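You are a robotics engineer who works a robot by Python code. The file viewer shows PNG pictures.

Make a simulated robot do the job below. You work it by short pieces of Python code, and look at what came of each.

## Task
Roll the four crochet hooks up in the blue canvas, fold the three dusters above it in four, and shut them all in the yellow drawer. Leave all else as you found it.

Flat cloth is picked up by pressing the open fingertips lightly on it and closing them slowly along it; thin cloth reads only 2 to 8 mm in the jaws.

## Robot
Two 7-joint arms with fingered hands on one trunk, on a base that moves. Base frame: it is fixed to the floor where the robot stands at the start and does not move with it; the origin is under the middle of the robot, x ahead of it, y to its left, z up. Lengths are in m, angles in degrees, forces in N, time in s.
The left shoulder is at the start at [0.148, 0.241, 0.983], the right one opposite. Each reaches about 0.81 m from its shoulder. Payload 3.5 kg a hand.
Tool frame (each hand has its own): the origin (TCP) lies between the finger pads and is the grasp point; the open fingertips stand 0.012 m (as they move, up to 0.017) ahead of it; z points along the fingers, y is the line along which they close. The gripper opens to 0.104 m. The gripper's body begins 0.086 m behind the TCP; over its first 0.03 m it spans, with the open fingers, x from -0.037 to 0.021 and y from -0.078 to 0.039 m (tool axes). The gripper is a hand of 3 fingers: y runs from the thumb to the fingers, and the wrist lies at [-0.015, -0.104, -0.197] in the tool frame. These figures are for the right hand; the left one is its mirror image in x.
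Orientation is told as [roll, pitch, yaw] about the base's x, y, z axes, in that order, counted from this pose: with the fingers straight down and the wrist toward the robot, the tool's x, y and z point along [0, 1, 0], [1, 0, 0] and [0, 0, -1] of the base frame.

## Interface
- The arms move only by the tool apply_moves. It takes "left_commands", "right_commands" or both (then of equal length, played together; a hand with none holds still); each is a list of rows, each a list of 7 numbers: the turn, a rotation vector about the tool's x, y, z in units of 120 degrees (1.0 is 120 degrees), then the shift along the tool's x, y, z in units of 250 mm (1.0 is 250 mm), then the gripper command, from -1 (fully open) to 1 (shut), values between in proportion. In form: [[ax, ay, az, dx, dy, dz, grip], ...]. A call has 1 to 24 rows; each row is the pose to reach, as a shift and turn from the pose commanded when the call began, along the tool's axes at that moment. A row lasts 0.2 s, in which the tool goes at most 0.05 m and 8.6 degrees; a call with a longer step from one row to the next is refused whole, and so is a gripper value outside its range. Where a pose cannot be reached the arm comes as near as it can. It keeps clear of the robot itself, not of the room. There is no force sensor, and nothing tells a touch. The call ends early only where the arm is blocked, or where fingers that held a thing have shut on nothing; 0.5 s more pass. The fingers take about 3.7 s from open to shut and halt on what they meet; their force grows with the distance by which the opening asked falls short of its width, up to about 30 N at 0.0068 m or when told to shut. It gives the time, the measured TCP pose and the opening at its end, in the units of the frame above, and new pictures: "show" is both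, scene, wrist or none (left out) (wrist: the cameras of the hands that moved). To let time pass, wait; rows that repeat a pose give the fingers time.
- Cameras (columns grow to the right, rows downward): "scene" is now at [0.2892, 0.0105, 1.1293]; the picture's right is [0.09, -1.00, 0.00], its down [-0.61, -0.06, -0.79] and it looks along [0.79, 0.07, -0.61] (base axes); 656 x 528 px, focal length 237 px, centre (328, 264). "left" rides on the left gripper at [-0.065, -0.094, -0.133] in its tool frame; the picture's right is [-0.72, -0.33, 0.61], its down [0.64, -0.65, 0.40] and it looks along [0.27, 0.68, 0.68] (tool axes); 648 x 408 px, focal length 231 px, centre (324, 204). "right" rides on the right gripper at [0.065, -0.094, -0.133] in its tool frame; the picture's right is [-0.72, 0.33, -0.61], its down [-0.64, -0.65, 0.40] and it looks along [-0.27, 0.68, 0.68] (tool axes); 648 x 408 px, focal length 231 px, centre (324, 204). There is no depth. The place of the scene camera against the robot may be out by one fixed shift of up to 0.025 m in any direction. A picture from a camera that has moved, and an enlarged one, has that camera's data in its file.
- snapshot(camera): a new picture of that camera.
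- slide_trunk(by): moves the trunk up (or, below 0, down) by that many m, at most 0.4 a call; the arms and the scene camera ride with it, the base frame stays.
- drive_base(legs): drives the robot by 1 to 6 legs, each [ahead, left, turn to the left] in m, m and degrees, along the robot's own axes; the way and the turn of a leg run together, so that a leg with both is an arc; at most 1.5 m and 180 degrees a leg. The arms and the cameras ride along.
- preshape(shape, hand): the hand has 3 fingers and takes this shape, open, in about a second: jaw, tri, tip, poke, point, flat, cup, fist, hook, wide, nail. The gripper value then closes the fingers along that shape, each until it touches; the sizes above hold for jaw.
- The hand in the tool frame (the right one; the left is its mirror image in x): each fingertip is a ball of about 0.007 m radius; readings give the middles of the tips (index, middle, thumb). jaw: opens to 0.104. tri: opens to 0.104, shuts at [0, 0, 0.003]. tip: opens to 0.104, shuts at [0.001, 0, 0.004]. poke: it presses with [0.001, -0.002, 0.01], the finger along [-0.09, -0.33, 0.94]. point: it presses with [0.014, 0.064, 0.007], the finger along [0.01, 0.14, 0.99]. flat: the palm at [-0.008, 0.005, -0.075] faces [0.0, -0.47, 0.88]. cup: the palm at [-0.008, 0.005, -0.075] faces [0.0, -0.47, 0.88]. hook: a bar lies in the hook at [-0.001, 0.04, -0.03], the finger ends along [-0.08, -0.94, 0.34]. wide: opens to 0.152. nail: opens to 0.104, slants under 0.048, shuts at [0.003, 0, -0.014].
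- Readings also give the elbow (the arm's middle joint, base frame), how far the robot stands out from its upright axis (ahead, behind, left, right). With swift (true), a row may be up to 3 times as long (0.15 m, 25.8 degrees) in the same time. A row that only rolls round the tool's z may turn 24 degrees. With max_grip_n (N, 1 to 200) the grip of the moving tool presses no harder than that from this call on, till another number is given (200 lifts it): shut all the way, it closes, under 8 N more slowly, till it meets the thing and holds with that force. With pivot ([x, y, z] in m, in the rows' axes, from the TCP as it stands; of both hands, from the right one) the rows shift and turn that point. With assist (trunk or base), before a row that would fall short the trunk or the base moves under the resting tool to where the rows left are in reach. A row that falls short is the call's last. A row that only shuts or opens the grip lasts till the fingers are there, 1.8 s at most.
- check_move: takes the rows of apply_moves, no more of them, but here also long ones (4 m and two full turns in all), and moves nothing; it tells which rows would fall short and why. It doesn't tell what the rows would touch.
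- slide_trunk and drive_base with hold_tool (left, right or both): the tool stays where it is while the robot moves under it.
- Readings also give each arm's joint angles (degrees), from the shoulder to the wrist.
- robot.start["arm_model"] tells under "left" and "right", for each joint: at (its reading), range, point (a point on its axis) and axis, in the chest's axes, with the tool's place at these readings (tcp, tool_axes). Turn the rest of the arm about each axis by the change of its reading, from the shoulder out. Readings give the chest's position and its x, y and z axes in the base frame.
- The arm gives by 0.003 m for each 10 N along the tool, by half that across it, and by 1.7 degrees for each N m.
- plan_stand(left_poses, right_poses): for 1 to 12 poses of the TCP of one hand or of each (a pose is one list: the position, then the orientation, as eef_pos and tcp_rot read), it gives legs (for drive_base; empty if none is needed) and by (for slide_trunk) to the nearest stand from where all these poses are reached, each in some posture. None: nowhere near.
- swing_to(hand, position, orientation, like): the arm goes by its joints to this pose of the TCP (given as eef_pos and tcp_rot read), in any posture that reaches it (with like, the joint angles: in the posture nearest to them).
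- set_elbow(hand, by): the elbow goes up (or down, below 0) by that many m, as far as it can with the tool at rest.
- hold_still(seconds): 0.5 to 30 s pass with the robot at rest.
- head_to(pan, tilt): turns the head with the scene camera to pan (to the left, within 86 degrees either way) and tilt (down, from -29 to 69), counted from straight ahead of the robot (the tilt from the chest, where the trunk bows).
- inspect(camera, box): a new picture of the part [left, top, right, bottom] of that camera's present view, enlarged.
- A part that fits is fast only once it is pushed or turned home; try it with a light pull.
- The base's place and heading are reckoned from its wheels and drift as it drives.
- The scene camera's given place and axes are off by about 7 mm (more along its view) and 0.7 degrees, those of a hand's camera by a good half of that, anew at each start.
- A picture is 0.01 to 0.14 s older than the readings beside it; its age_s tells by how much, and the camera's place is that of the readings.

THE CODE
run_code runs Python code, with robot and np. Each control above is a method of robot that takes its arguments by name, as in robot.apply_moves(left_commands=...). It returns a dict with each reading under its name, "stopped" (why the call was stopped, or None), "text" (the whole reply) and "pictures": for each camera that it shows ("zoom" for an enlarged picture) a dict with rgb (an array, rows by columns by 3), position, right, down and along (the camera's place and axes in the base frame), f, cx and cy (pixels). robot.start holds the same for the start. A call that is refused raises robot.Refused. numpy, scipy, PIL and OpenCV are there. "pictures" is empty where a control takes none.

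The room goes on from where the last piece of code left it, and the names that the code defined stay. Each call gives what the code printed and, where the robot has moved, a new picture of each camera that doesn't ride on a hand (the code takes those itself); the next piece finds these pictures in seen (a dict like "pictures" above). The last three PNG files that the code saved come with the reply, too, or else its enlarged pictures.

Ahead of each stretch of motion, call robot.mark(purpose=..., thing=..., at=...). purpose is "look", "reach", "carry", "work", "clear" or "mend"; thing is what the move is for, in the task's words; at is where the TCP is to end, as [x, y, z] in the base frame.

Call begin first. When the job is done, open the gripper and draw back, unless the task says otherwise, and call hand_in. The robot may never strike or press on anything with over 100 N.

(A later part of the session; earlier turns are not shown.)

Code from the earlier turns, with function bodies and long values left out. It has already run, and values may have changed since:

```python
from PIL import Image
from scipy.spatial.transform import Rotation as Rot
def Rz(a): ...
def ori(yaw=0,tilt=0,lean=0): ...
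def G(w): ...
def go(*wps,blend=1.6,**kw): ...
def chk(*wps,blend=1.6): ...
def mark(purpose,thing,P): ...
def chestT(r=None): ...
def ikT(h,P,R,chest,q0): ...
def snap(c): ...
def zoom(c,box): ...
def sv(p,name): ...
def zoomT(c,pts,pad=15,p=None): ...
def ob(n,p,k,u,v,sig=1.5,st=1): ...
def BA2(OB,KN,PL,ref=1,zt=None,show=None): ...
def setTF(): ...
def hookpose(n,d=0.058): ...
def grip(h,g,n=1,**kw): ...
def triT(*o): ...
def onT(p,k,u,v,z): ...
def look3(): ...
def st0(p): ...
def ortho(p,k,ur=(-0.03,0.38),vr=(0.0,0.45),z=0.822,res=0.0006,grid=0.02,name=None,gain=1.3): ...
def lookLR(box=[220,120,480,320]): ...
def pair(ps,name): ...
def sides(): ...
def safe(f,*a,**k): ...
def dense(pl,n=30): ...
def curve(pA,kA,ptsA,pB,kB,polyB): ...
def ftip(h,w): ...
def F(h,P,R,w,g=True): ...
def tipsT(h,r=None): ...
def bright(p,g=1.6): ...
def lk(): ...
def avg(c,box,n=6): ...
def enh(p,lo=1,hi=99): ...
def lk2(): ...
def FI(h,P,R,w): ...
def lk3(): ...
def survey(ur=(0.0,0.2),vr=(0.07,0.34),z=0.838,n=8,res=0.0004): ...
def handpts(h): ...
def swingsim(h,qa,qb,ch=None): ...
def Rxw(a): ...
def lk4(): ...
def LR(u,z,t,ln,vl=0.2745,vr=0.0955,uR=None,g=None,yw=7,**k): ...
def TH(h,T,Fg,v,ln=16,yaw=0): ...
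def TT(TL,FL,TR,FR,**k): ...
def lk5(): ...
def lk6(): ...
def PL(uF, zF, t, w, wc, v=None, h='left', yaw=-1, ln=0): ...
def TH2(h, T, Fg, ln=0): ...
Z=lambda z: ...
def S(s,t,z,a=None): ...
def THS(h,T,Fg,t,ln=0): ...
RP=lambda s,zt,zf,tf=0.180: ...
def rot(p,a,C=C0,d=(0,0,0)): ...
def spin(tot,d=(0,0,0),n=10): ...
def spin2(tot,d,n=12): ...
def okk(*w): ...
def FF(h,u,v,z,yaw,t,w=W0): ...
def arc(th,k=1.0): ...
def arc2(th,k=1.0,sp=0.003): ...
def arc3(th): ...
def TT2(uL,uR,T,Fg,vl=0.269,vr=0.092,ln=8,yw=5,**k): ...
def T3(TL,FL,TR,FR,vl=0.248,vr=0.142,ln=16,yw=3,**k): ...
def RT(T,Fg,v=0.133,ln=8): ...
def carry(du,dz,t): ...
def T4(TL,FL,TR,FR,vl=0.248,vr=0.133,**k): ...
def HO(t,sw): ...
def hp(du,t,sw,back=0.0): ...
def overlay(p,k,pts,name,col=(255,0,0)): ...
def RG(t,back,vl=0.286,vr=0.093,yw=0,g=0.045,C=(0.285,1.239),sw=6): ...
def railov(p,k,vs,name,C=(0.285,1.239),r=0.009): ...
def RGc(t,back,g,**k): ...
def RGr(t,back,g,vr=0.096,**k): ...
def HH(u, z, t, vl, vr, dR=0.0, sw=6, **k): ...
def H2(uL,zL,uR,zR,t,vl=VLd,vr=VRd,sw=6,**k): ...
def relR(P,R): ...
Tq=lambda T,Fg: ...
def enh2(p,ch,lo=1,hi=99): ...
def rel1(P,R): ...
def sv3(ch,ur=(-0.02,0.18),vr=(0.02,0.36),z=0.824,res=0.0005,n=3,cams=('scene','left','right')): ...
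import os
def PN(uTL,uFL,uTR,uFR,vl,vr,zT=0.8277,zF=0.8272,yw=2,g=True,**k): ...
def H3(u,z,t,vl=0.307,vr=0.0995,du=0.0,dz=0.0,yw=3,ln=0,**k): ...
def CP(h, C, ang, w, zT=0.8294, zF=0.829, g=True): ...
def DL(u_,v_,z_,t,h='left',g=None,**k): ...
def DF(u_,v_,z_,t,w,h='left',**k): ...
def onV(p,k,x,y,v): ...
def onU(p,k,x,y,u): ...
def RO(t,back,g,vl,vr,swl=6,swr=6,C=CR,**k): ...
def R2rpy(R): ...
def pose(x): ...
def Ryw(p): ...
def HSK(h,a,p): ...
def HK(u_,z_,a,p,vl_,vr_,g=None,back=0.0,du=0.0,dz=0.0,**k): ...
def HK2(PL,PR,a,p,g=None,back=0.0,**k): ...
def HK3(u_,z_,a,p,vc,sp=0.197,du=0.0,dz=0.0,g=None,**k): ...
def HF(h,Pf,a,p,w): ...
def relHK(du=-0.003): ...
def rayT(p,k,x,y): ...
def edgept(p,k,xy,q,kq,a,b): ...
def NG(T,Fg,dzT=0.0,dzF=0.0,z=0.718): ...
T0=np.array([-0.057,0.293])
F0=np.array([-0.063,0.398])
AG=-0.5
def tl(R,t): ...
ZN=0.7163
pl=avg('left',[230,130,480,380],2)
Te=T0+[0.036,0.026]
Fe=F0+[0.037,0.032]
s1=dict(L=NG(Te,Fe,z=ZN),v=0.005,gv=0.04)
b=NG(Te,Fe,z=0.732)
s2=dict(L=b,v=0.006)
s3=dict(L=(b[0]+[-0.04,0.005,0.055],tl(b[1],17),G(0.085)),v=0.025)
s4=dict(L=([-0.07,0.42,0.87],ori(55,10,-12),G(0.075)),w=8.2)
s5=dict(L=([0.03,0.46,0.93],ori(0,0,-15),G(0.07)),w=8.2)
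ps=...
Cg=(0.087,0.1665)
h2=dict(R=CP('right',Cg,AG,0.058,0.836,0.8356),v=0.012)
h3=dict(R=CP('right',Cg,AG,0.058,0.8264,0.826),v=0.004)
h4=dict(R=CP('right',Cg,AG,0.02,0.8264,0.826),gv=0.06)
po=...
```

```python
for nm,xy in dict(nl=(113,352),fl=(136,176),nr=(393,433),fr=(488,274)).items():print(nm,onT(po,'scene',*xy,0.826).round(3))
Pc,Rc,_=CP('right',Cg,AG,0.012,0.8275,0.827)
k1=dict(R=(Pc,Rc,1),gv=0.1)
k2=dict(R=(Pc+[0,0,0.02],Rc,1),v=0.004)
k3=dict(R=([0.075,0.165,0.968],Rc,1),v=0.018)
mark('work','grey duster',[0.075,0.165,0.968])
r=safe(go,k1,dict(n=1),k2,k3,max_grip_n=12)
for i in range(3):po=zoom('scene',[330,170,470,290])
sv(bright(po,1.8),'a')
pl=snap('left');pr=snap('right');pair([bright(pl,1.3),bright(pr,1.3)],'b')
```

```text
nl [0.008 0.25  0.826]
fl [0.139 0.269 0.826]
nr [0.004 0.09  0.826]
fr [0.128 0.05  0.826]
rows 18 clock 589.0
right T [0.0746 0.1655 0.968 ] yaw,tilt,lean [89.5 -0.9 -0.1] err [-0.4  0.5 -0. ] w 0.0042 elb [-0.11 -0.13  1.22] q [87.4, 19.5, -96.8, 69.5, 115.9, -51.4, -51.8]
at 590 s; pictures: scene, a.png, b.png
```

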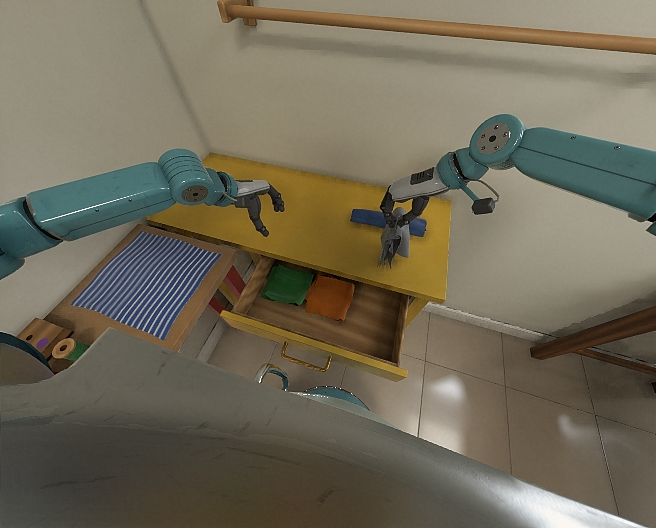

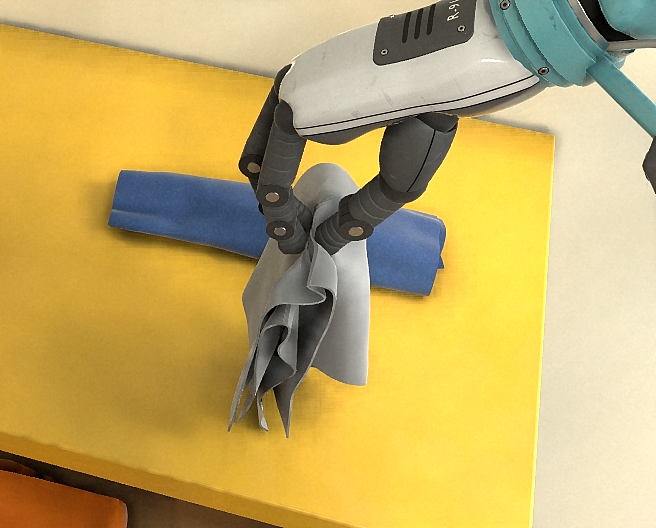

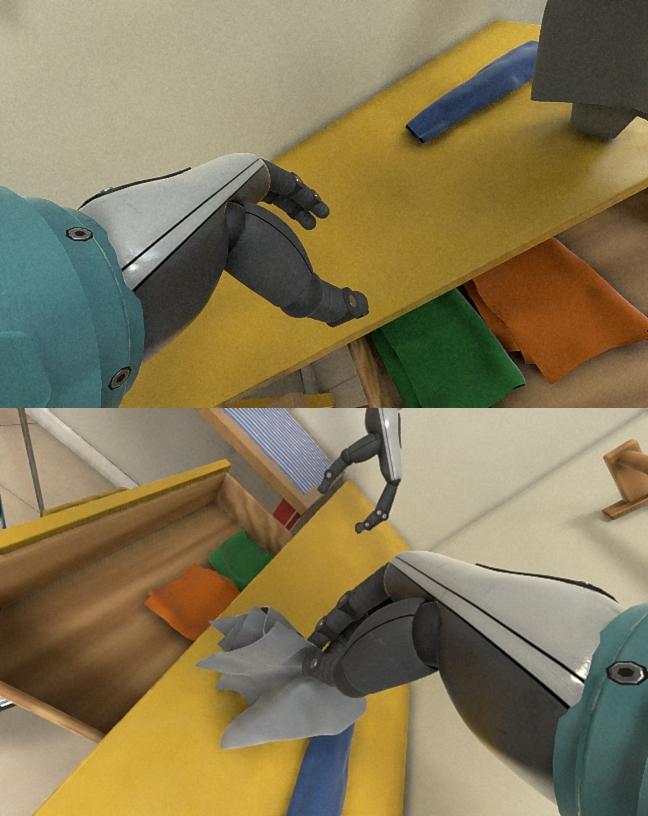

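```python
po=avg('scene',[340,185,450,275],5);sv(bright(po,2.0),'a')
pr=avg('right',[170,170,400,350],3);sv(bright(pr,1.4),'b')
```

```text
at 590 s; pictures: a.png, b.png
```

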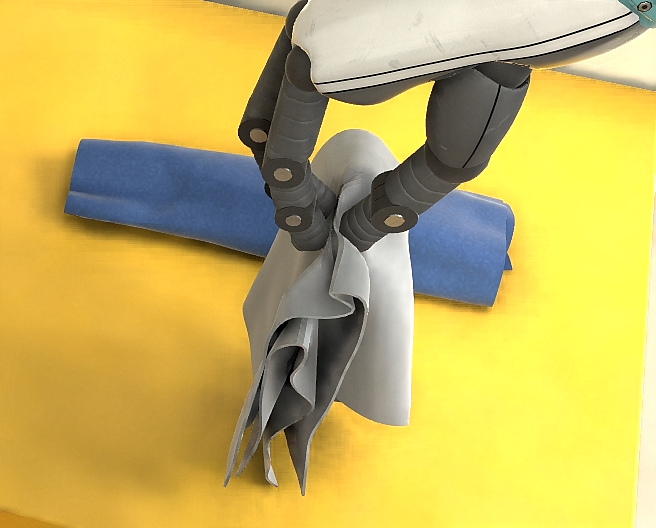

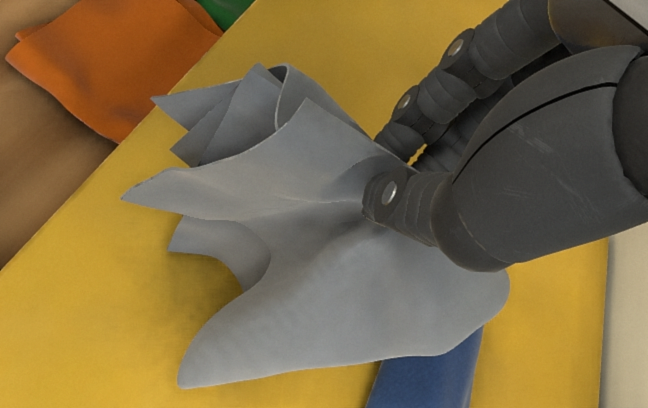

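```python
M=dict(outer_ridge=((352,297),(307,98)),outer_wave=((287,320),(285,66)),inner_ridge=((305,350),(258,64)),oR=((305,495),(122,198)),oL=((225,487),(151,98)),iL=((238,478),(171,150)),iR=((274,486),(168,250)),iR2=((274,486),(171,150)),farR=((408,424),(180,387)),farridge=((358,132),(505,280)))
for k,(a_,b_) in M.items():
    X,e=triT((po,'scene',*a_),(pr,'right',*b_));print(k,X.round(3),e)
```

```text
outer_ridge [0.032 0.158 0.979] [0.0022, 0.0022]
outer_wave [0.025 0.176 0.963] [0.0001, 0.0001]
inner_ridge [0.017 0.169 0.962] [0.0024, 0.0024]
oR [0.014 0.148 0.87 ] [0.0006, 0.0006]
oL [-0.002  0.181  0.885] [0.0002, 0.0002]
iL [0.017 0.176 0.866] [0.0008, 0.0008]
iR [0.048 0.157 0.82 ] [0.0001, 0.0001]
iR2 [0.013 0.166 0.879] [0.0062, 0.0062]
farR [0.079 0.107 0.849] [0.0001, 0.0001]
farridge [0.133 0.165 0.96 ] [0.0002, 0.0002]
at 590 s; pictures: none, as the robot has not moved
```

```python
DR=lambda u_,v_,z_,t,**k:DL(u_,v_,z_,t,h='right',**k)
p1=[DR(0.0,0.162,0.972,10,v=0.02),DR(-0.075,0.158,0.955,25,v=0.02),DR(-0.078,0.152,0.89,42,v=0.016),DR(-0.072,0.148,0.85,50,v=0.012)]
p2=[DR(-0.066,0.12,0.82,50),DR(-0.062,0.17,0.79,46),DR(-0.06,0.205,0.7275,43)]
if okk(*p1,*p2):
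    mark('carry','grey duster',[-0.06,0.205,0.7275])
    r=safe(go,*p1,max_grip_n=12)
    for i in range(4): ps=zoom('scene',[325,265,435,355])
    pr=snap('right');pl=snap('left')
    sv(bright(ps,2.0),'a');pair([bright(pr,1.4),bright(pl,1.4)],'b')
```

```text
rows 17 clock 593.4
right T [-0.0719  0.1492  0.8501] yaw,tilt,lean [89.9 50.1  0.1] err [0.1 1.2 0.1] w 0.0038 elb [-0.11 -0.01  1.18] q [82.4, -4.8, -115.7, 75.3, 82.1, -76.4, -5.0]
at 594 s; pictures: scene, a.png, b.png
```

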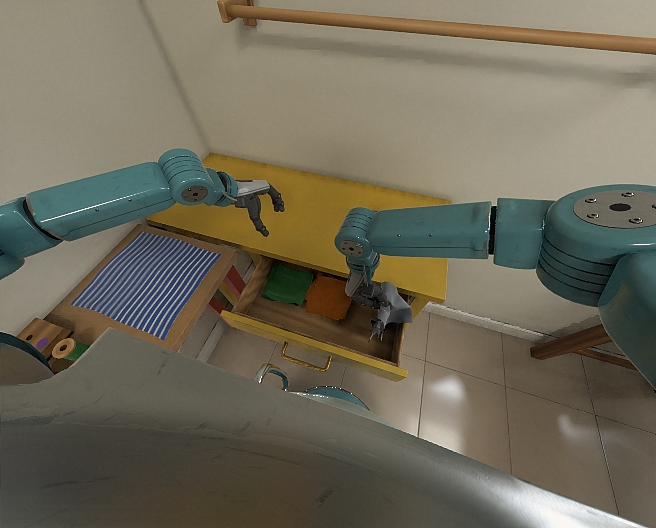

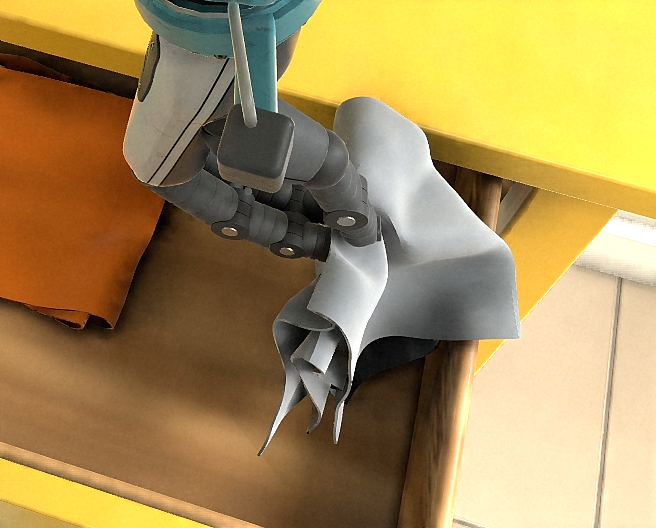

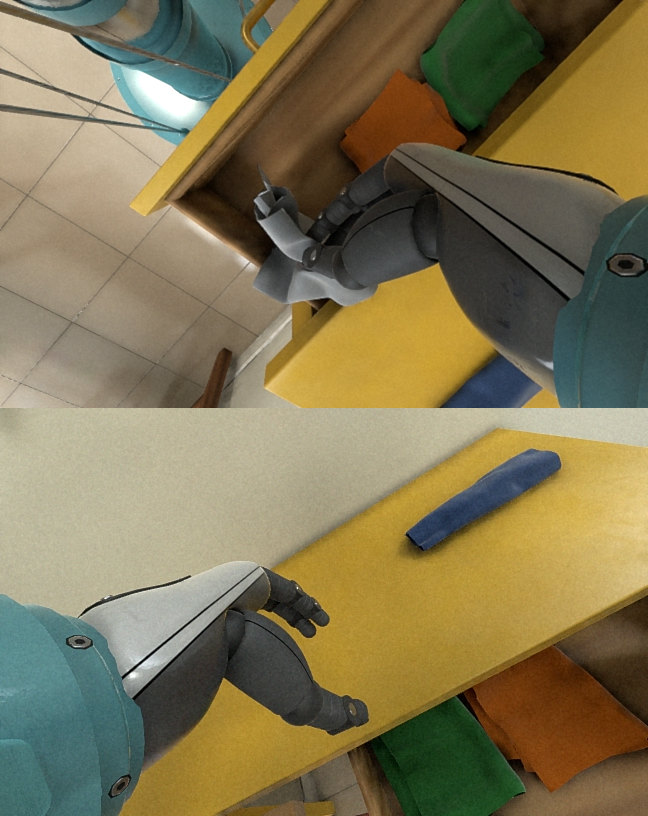

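```python
def RS(t,s):return Rz(90)@ori(0,t)@Rot.from_euler('y',s,degrees=True).as_matrix()
def DS(u_,v_,z_,t,s,g=None,**k):return dict(R=(np.array([u_,v_,z_]),RS(t,s),g),**k)
print(RS(45,-14).round(2))
p1=[DS(-0.076,0.135,0.835,46,-14,v=0.008,w=4),DS(-0.07,0.125,0.818,45,-14,v=0.008)]
p2=[DS(-0.064,0.16,0.795,45,-14),DS(-0.058,0.205,0.7275,43,-14)]
if okk(*p1,*p2):
    r=safe(go,*p1,max_grip_n=12)
    for i in range(3): ps=zoom('scene',[325,265,435,355])
    pr=avg('right',[160,130,420,340],2)
    sv(bright(ps,2.0),'a');sv(bright(pr,1.6),'b')
```

```text
[[-0.97  0.    0.24]
 [-0.17  0.71 -0.69]
 [-0.17 -0.71 -0.69]]
rows 8 clock 595.6
right T [-0.0701  0.1254  0.8182] yaw,tilt,lean [100.   45.9  -9.6] err [-0.1  0.4  0.2] w 0.0038 elb [-0.11 -0.06  1.16] q [78.2, 4.0, -116.5, 89.8, 60.5, -71.9, -0.8]
at 597 s; pictures: scene, a.png, b.png
```

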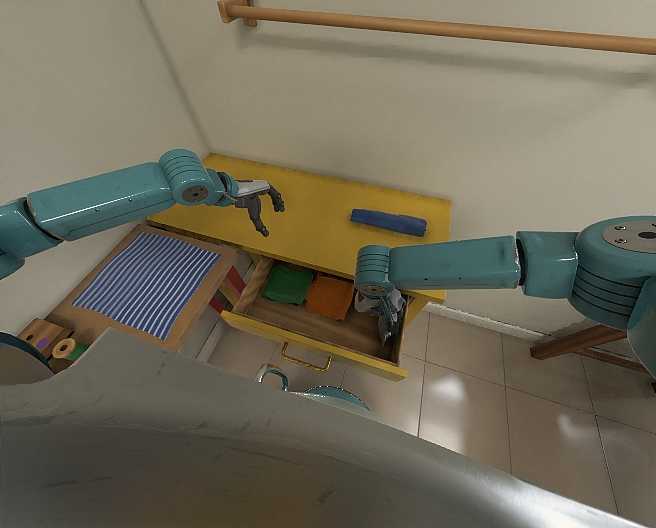

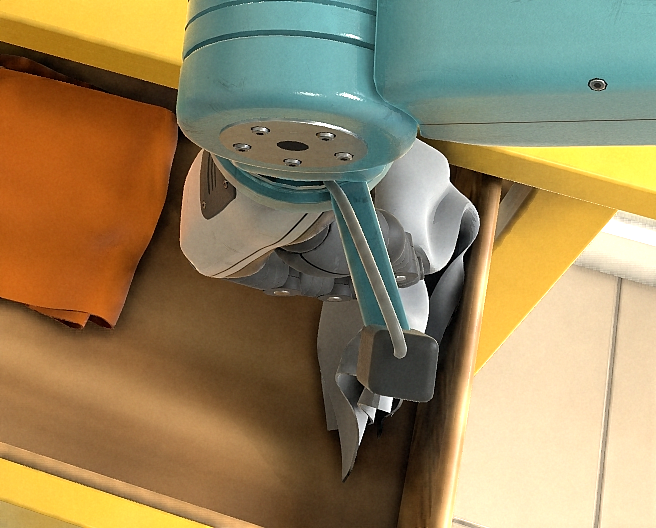

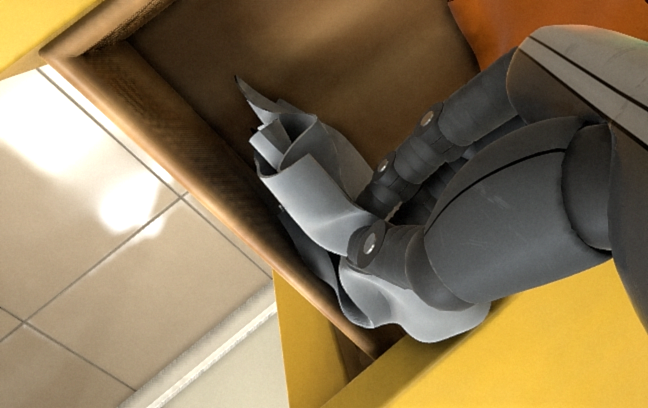

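```python
for xy in [(370,327),(340,292),(305,248),(280,208)]:print('r',[onV(pr,'right',*xy,v_).round(3) for v_ in (0.088,0.095)])
for xy in [(478,215),(458,262),(447,330),(346,480),(330,428)]:print('s',[onV(ps,'scene',*xy,v_).round(3) for v_ in (0.088,0.095)])
print(triT((ps,'scene',346,480),(pr,'right',236,76)))
pz=avg('scene',[355,275,435,355],6);q=dict(pz);q['rgb']=(255*np.clip(pz['rgb']/255.*2.2,0,1)**0.6).astype('u1');sv(q,'a')
pz=avg('right',[230,190,350,320],5);q=dict(pz);q['rgb']=(255*np.clip(pz['rgb']/255.*1.8,0,1)**0.6).astype('u1');sv(q,'b')
```

```text
r [array([-0.01 ,  0.088,  0.786]), array([-0.031,  0.095,  0.81 ])]
r [array([-0.032,  0.088,  0.778]), array([-0.05 ,  0.095,  0.803])]
r [array([-0.056,  0.088,  0.765]), array([-0.071,  0.095,  0.792])]
r [array([-0.072,  0.088,  0.742]), array([-0.084,  0.095,  0.773])]
s [array([-0.026,  0.088,  0.8  ]), array([-0.044,  0.095,  0.836])]
s [array([-0.037,  0.088,  0.772]), array([-0.055,  0.095,  0.81 ])]
s [array([-0.07 ,  0.088,  0.772]), array([-0.086,  0.095,  0.809])]
s [array([-0.082,  0.088,  0.547]), array([-0.097,  0.095,  0.598])]
s [array([-0.017,  0.088,  0.427]), array([-0.036,  0.095,  0.486])]
(array([-0.136 ,  0.1146,  0.7338]), [0.0012, 0.0012])
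at 597 s; pictures: a.png, b.png
```

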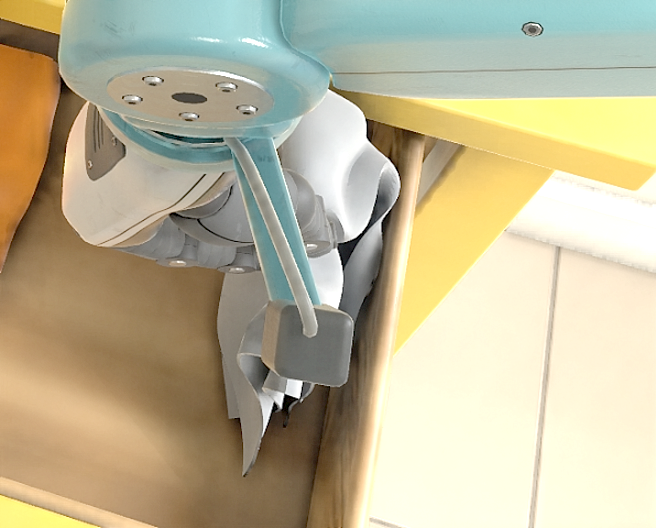

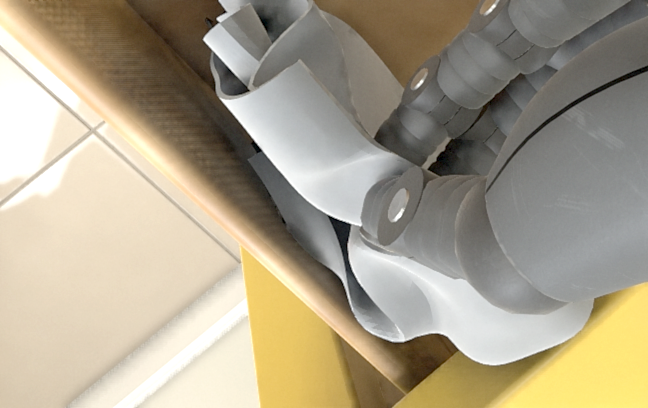

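```python
p1=[DS(-0.075,0.16,0.84,38,0,v=0.012,w=6),DS(-0.08,0.18,0.855,30,14,v=0.012,w=6)]
if okk(*p1):
    mark('mend','grey duster',[-0.08,0.18,0.855])
    r=safe(go,*p1,max_grip_n=12)
    for i in range(4): ps=zoom('scene',[320,265,420,350])
    pr=avg('right',[160,130,420,340],2)
    q=dict(ps);q['rgb']=(255*np.clip(ps['rgb']/255.*1.6,0,1)**0.7).astype('u1');sv(q,'a');sv(bright(pr,1.6),'b')
```

```text
rows 8 clock 598.6
right T [-0.08    0.1807  0.8551] yaw,tilt,lean [82.9 30.7 12.1] err [0.  0.7 0.1] w 0.0038 elb [-0.12 -0.07  1.15] q [74.4, 6.2, -99.2, 76.6, 85.8, -70.6, -11.8]
at 600 s; pictures: scene, a.png, b.png
```

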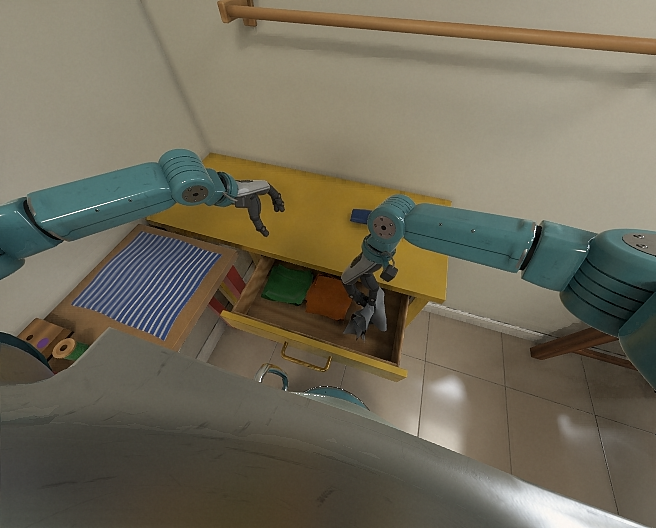

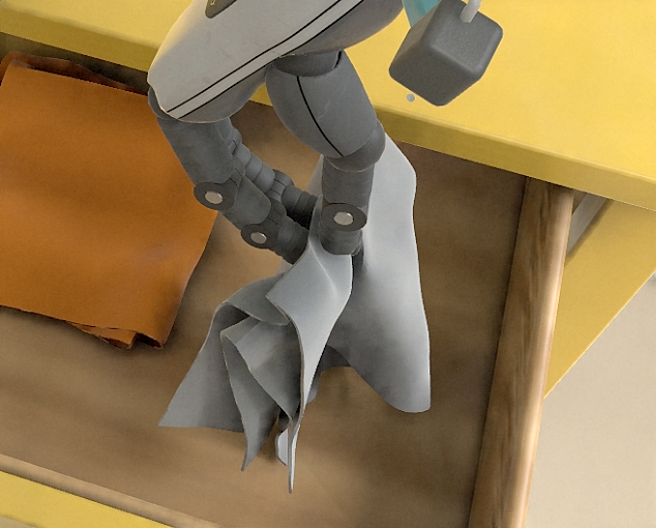

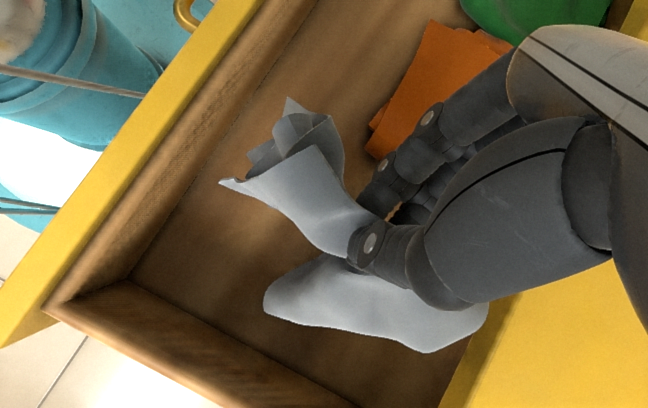

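```python
M=dict(oL=((160,425),(288,96)),iL=((244,470),(247,153)),oR=((292,492),(220,182)),farR=((428,408),(266,308)),outer_ridge=((285,305),(314,146)),farEdge=((415,175),(428,351)))
for k,(a_,b_) in M.items():
    X,e=triT((ps,'scene',*a_),(pr,'right',*b_));print(k,X.round(3),e)
pl=snap('left');sv(bright(pl,1.5),'a')
```

```text
oL [-0.147  0.222  0.779] [0.0008, 0.0008]
iL [-0.15   0.185  0.766] [0.0008, 0.0008]
oR [-0.154  0.165  0.767] [0.0007, 0.0007]
farR [-0.096  0.116  0.745] [0.0009, 0.0009]
outer_ridge [-0.118  0.19   0.869] [0.0035, 0.0035]
farEdge [-0.026  0.147  0.815] [0.0004, 0.0004]
at 600 s; pictures: a.png
```

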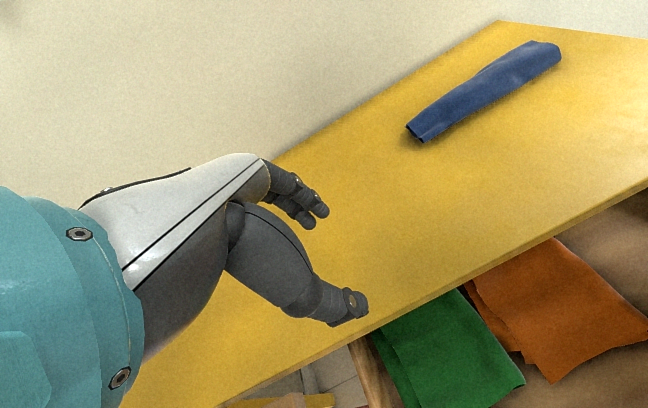

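```python
p1=[DS(-0.08,0.175,0.93,12,5,v=0.025),DS(-0.04,0.17,0.975,3,0,v=0.025),DS(0.09,0.165,0.972,0,0,v=0.025),DS(0.10,0.165,0.945,0,0,v=0.008)]
if okk(*p1):
    mark('mend','grey duster',[0.10,0.165,0.835])
    r=safe(go,*p1,max_grip_n=12)
    for i in range(4): ps=zoom('scene',[335,190,445,280])
    pr=avg('right',[160,130,420,380],2);pl=avg('left',[440,0,648,200],2)
    sv(bright(ps,1.9),'a');sv(bright(pr,1.4),'b');sv(bright(pl,1.6),'c')
```

```text
rows 16 clock 603.2
right T [0.0997 0.1661 0.9451] yaw,tilt,lean [90.1 -0.1 -0.2] err [-0.3  1.1  0.1] w 0.0042 elb [-0.11 -0.1   1.17] q [76.7, 13.2, -78.7, 56.0, 101.9, -62.5, -57.1]
at 604 s; pictures: scene, a.png, b.png, c.png
```

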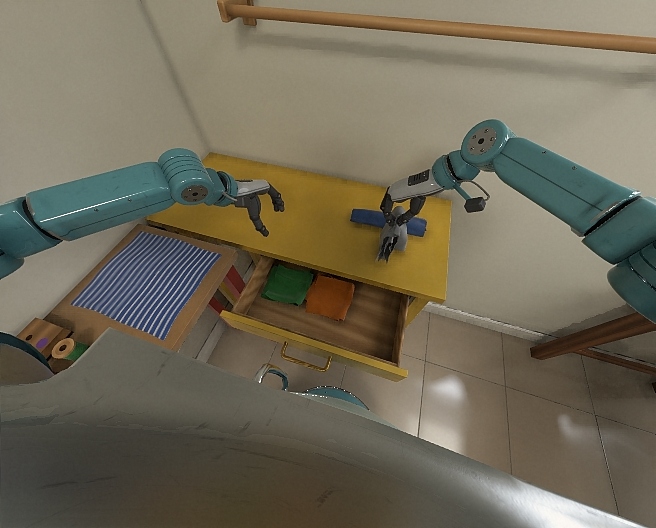

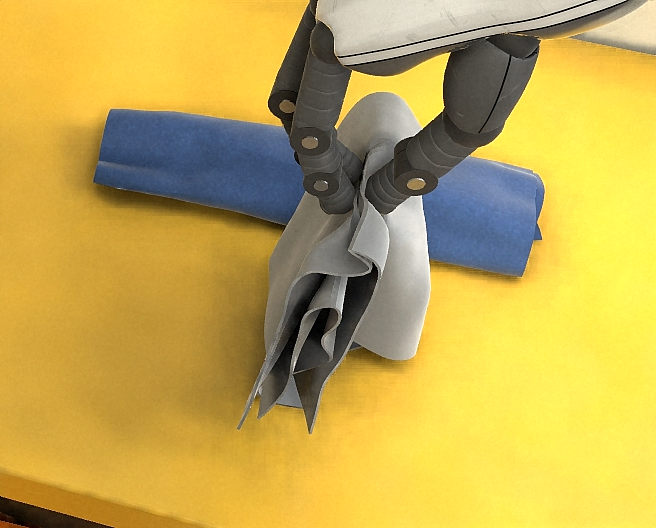

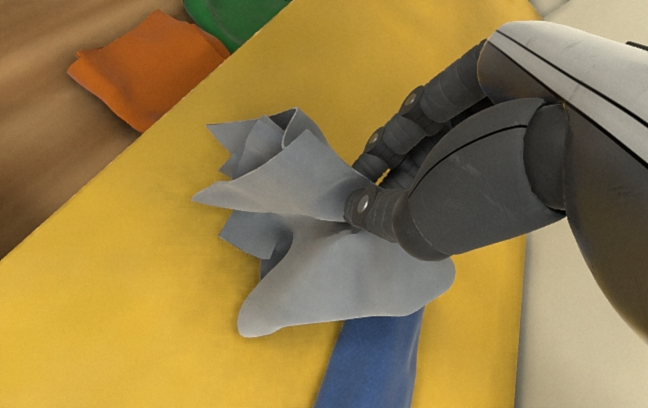

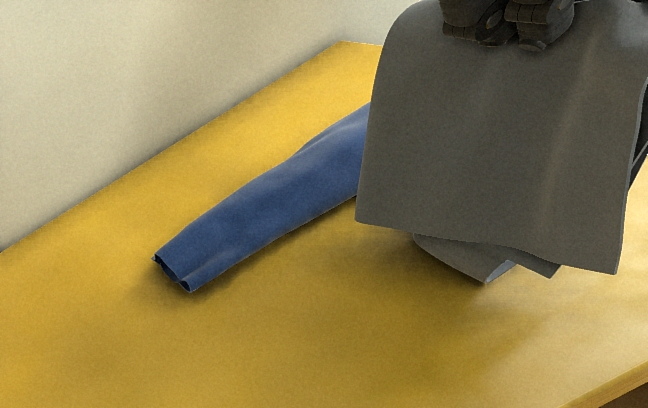

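```python
print('low corner',onT(pl,'left',487,283,0.822).round(3),onT(pr,'right',220,237,0.822).round(3))
print('oL',triT((ps,'scene',238,429),(pl,'left',616,274)))
print('farL',[onV(pl,'left',356,220,v_).round(3) for v_ in (0.19,0.2,0.21)])
print('farR',triT((ps,'scene',413,358),(pr,'right',245,335)))
p1=[DS(0.10,0.19,0.935,0,0,v=0.008),DS(0.098,0.232,0.915,0,0,v=0.008)]
if okk(*p1):
    r=safe(go,*p1,max_grip_n=12)
    ps=avg('scene',[315,190,435,285],3)
    pr=avg('right',[130,130,420,408],2);pl=avg('left',[400,0,648,260],2)
    sv(bright(ps,1.9),'a');sv(bright(pr,1.4),'b');sv(bright(pl,1.6),'c')
```

```text
low corner [0.071 0.179 0.822] [0.075 0.156 0.822]
oL (array([0.0237, 0.1896, 0.8635]), [0.0001, 0.0001])
farL [array([0.147, 0.19 , 0.837]), array([0.138, 0.2  , 0.848]), array([0.129, 0.21 , 0.858])]
farR (array([0.1203, 0.1173, 0.82  ]), [0.0017, 0.0017])
rows 11 clock 606.5
right T [0.0979 0.2329 0.9153] yaw,tilt,lean [90.1 -0.1 -0.2] err [-0.1  0.9  0.3] w 0.0042 elb [-0.11 -0.03  1.16] q [74.6, -0.4, -78.3, 41.0, 99.6, -59.9, -60.1]
at 607 s; pictures: scene, a.png, b.png, c.png
```

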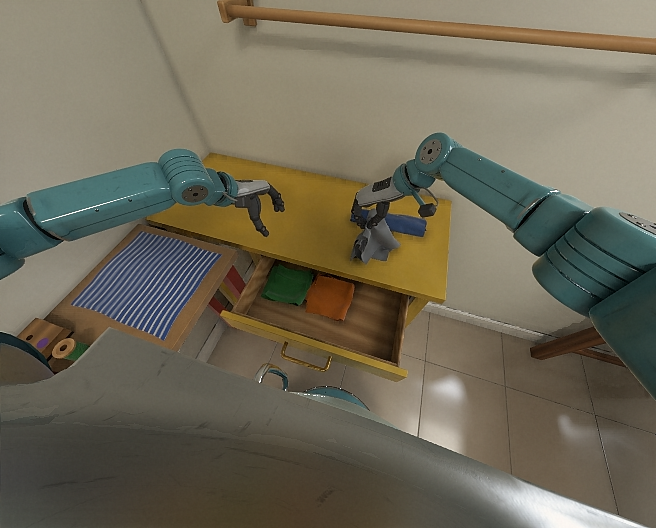

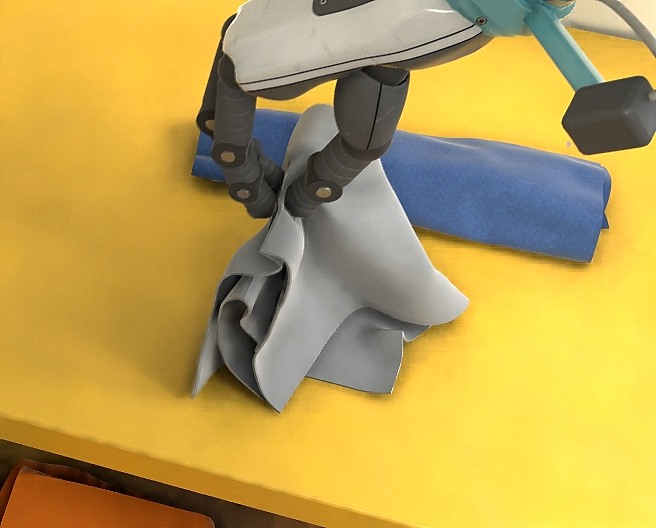

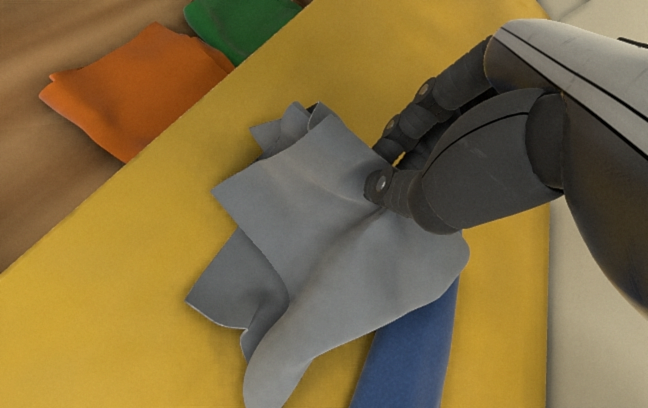

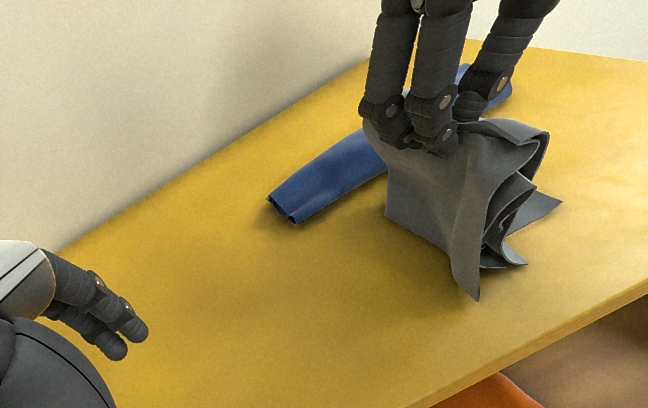

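```python
p1=[DS(0.098,0.222,0.902,0,0,v=0.007),DS(0.098,0.195,0.888,0,0,v=0.008),DS(0.098,0.18,0.865,0,0,v=0.008)]
if okk(*p1):
    r=safe(go,*p1,max_grip_n=12)
    ps=avg('scene',[325,195,455,298],3)
    pr=avg('right',[130,130,420,408],2);pl=avg('left',[400,0,648,260],2)
    sv(bright(ps,1.9),'a');sv(bright(pr,1.4),'b');sv(bright(pl,1.6),'c')
```

```text
rows 12 clock 610.0
right T [0.0983 0.181  0.865 ] yaw,tilt,lean [90.1 -0.1 -0.2] err [ 0.3  1.  -0. ] w 0.0042 elb [-0.12 -0.06  1.14] q [69.9, 4.7, -79.0, 39.9, 102.5, -58.1, -68.9]
at 610 s; pictures: scene, a.png, b.png, c.png
```

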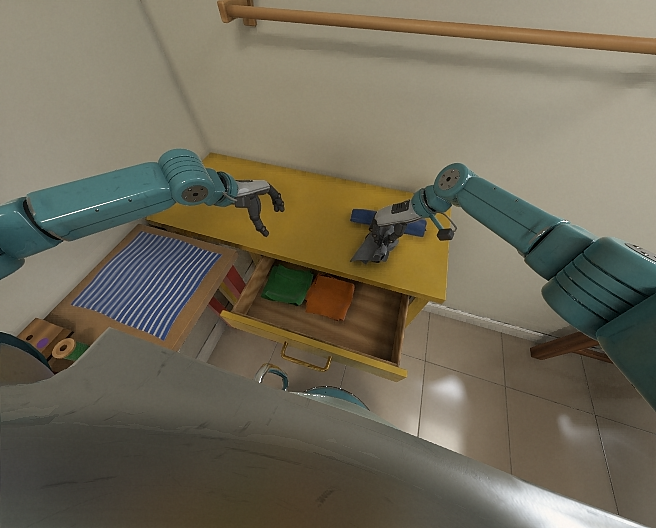

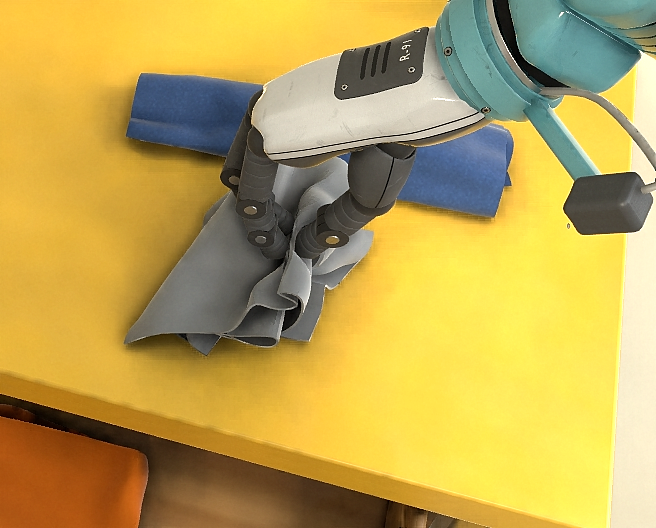

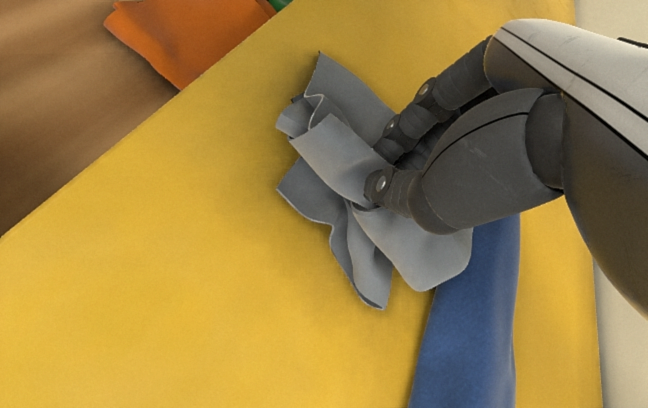

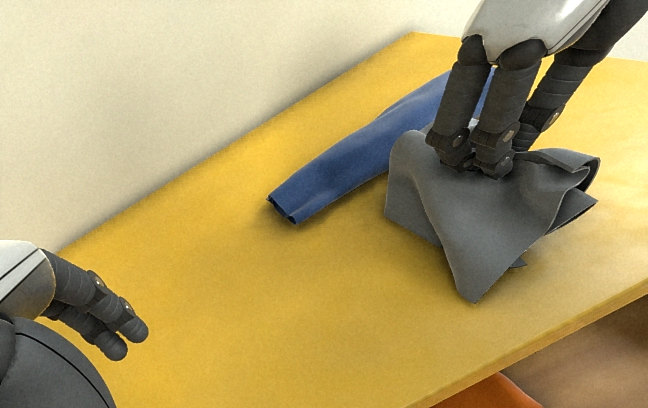

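```python
p1=[DS(0.096,0.205,0.852,0,0,v=0.007),DS(0.095,0.215,0.842,0,0,v=0.007)]
p2=[DS(0.095,0.215,0.843,0,0,g=G(0.05),gv=0.11),DS(0.09,0.20,0.90,0,-5,g=G(0.06),v=0.02),DS(0.07,0.12,0.935,-10,-10,g=G(0.06),v=0.03)]
if okk(*p1,*p2):
    r=safe(go,*p1,*p2,max_grip_n=12)
    ps=avg('scene',[315,195,445,298],3)
    pr=snap('right');pl=avg('left',[400,0,648,260],2)
    sv(bright(ps,1.9),'a');sv(bright(pr,1.4),'b');sv(bright(pl,1.6),'c')
```

```text
rows 23 clock 616.4
right T [0.0698 0.1207 0.9356] yaw,tilt,lean [88.5 -9.9 -9.9] err [-0.2  0.7  0.6] w 0.0578 elb [-0.15 -0.2   1.15] q [68.8, 33.2, -78.0, 82.3, 101.3, -46.1, -59.7]
at 616 s; pictures: scene, a.png, b.png, c.png
```

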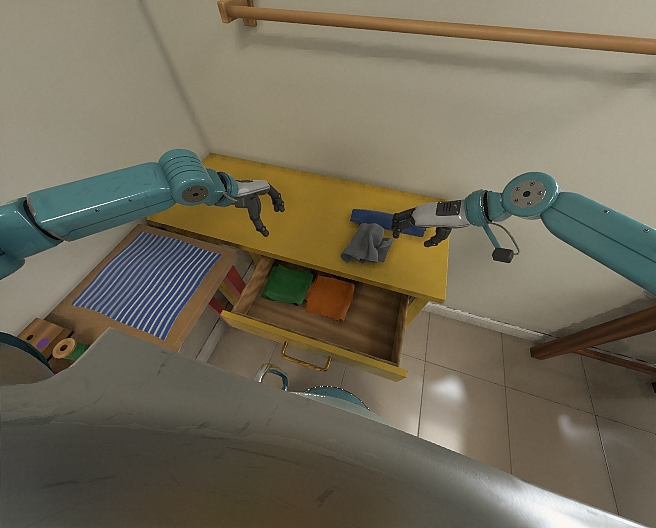

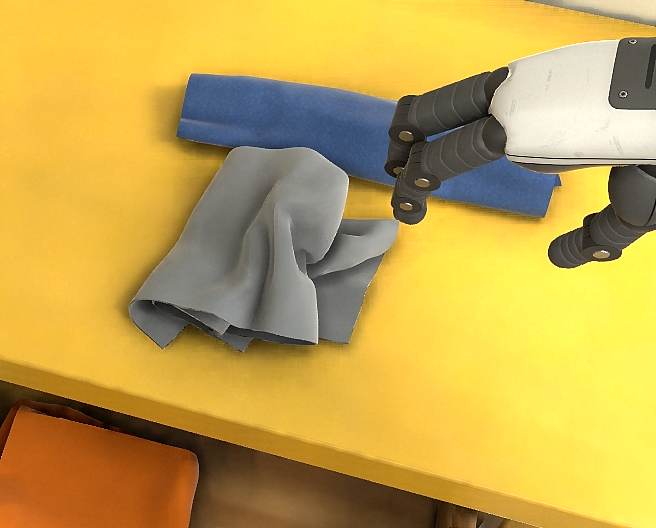

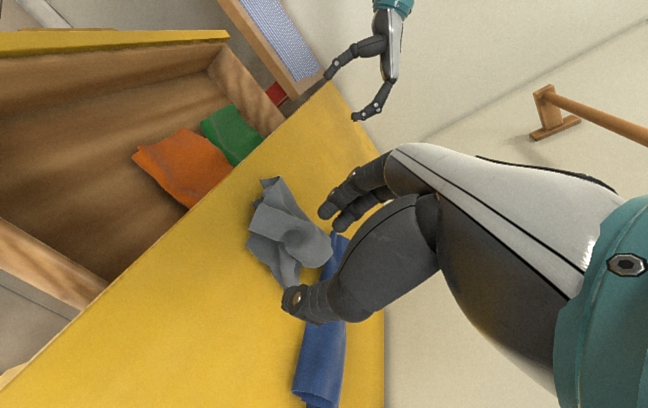

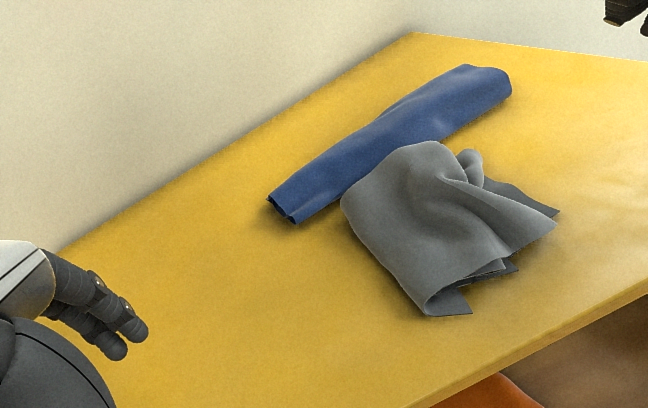

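```python
ps=avg('scene',[325,205,425,285],6);pr=avg('right',[215,150,375,300],4);pl=avg('left',[490,70,648,175],4)
ims=[]
for p,k in((ps,'scene'),(pr,'right'),(pl,'left')):
    ortho(bright(p,1.7 if k!='right' else 1.4),k,ur=(0.0,0.18),vr=(0.09,0.31),z=0.823,res=0.0004,name='/tmp/t',gain=1,grid=0.01*2);ims.append(np.array(Image.open('/tmp/t.png')))
os.remove('/tmp/t.png')
Image.fromarray(np.hstack(ims[:2])).save('a.png');sv(bright(ps,1.9),'b');sv(bright(pr,1.5),'c')
```

```text
at 616 s; pictures: a.png, b.png, c.png
```

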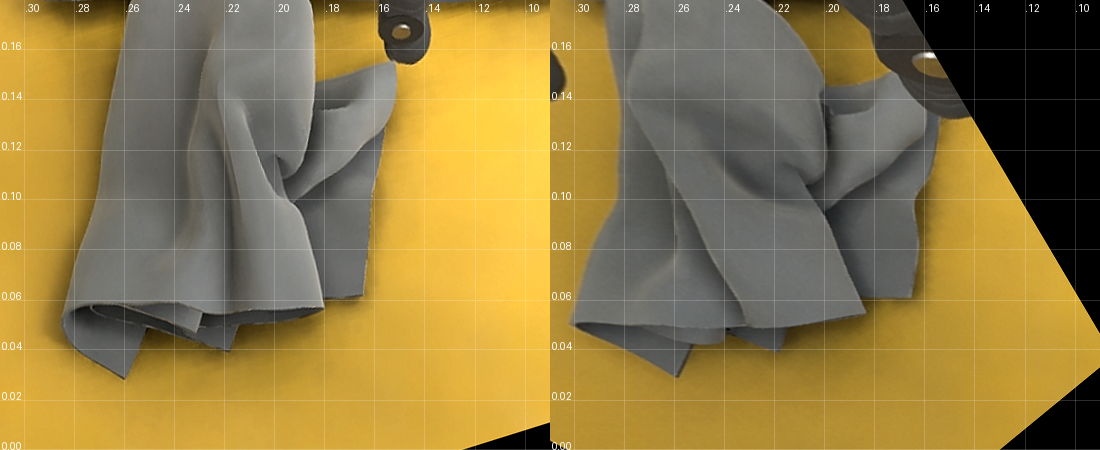

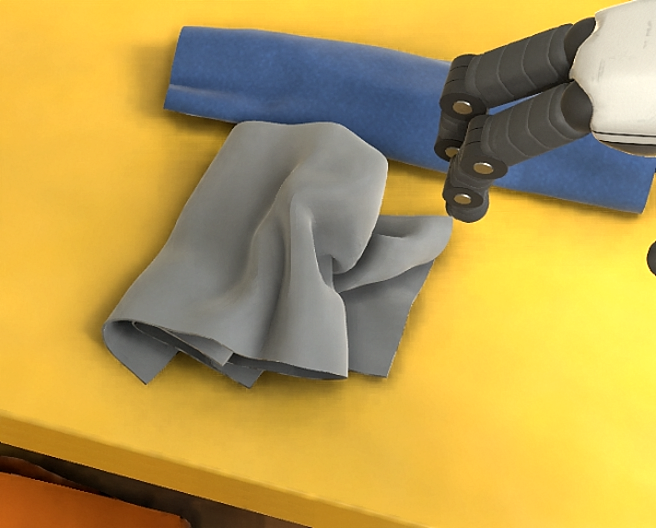

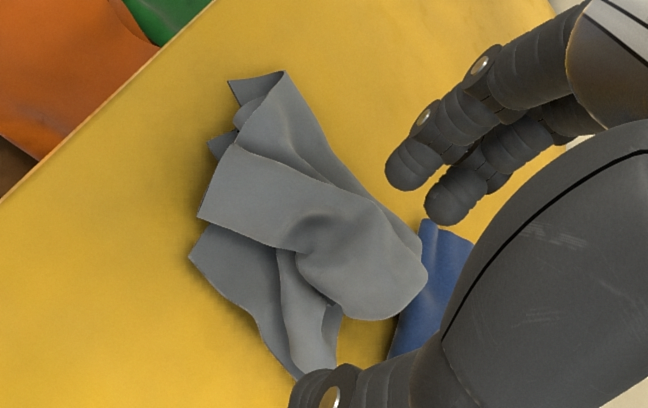

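```python
def LP(dz=0.0):return TH('left',(0.075,0.8315+dz),(0.112,0.837+dz),0.262,ln=30)
def RD(u_,v_,dz=0.0):return TH('right',(u_,0.8262+dz),(u_+0.027,0.837+dz),v_,ln=10)
q1=dict(L=(np.array([0.075,0.33,0.905]),LP()[1],G(0.04)),R=(np.array([0.075,0.135,0.90]),ori(35,-15,5),G(0.035)),w=8.2)
q2=dict(L=LP(0.03),R=RD(0.074,0.168,0.03),w=8.2)
q3=dict(L=LP(0.008),R=RD(0.074,0.174,0.008),v=0.012)
q4=dict(L=LP(),R=RD(0.074,0.174),v=0.004)
q5=dict(R=RD(0.068,0.105),v=0.007)
if okk(q1,q2,q3,q4,q5):
    mark('mend','grey duster',q5['R'][0])
    r=safe(go,q1,q2,q3,q4,max_grip_n=12);print(tipsT('left').round(4),tipsT('right').round(4))
    r=safe(go,q5,max_grip_n=12)
    ps=avg('scene',[325,200,445,296],3);pr=avg('right',[150,130,420,350],2);pl=avg('left',[250,130,520,350],2)
    sv(bright(ps,1.9),'a');sv(bright(pr,1.5),'b');sv(bright(pl,1.6),'c')
```

```text
rows 17 clock 620.2
left T [0.0927 0.2662 0.838 ] yaw,tilt,lean [ -0.1 -11.1 -29.8] err [-0.4  0.9  0.7] w 0.022 elb [-0.26  0.54  1.02] q [29.5, 27.3, -48.9, 89.7, 11.4, -36.7, 68.3]
right T [0.0864 0.1735 0.8374] yaw,tilt,lean [ -0.  -24.1  10.1] err [0.  1.1 2.6] w 0.0129 elb [-0.27 -0.08  0.99] q [27.8, 8.5, -55.7, 84.8, -29.6, -54.5, 76.7]
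[[0.1114 0.2599 0.8409]
 [0.1108 0.2763 0.8324]
 [0.0745 0.2632 0.8322]] [[0.1018 0.179  0.8401]
 [0.101  0.1628 0.8374]
 [0.0754 0.1745 0.8295]]
rows 12 clock 622.9
right T [0.0809 0.1061 0.8386] yaw,tilt,lean [  0.1 -24.2  10.3] err [0.6 2.6 3.8] w 0.0141 elb [-0.28 -0.14  0.99] q [25.1, 19.8, -53.4, 93.8, -24.7, -51.9, 76.0]
at 623 s; pictures: scene, a.png, b.png, c.png
```

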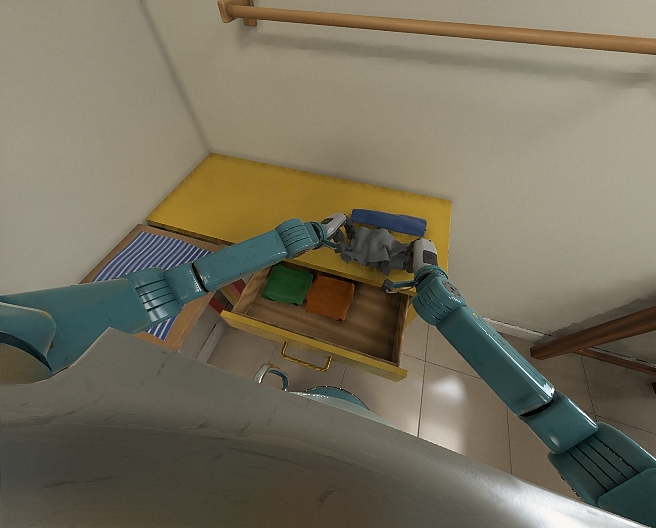

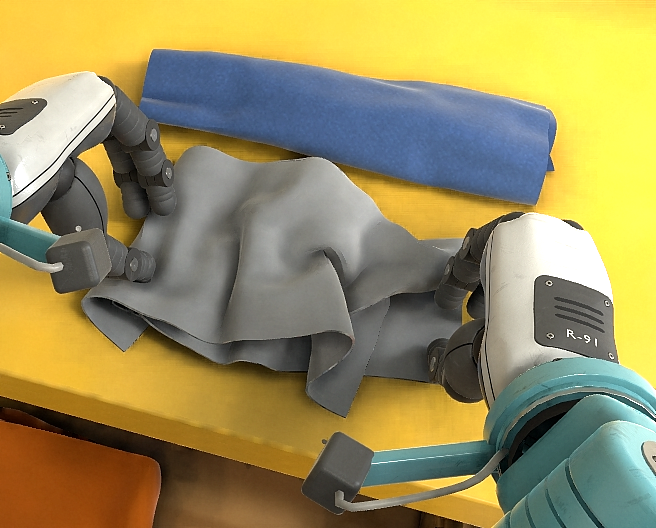

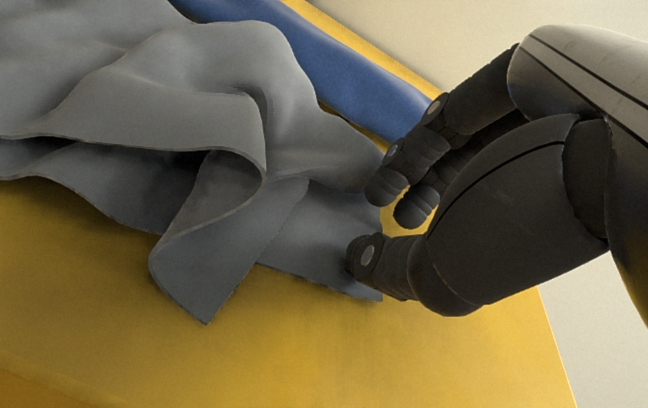

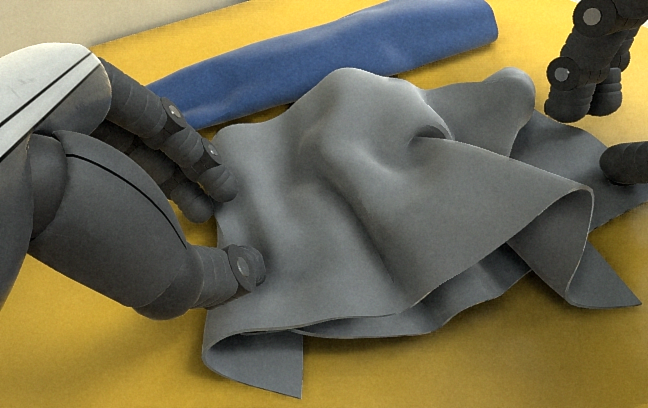

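```python
ims=[]
for p,k in((ps,'scene'),(pr,'right')):
    ortho(bright(p,1.8),k,ur=(0.0,0.18),vr=(0.06,0.22),z=0.823,res=0.0003,name='/tmp/t',gain=1,grid=0.01);ims.append(np.array(Image.open('/tmp/t.png')))
os.remove('/tmp/t.png')
Image.fromarray(np.hstack(ims[:2])).save('a.png');print(tipsT('right').round(4))
```

```text
[[0.0963 0.1117 0.8413]
 [0.0955 0.0954 0.8385]
 [0.0684 0.1076 0.8296]]
at 623 s; pictures: a.png
```

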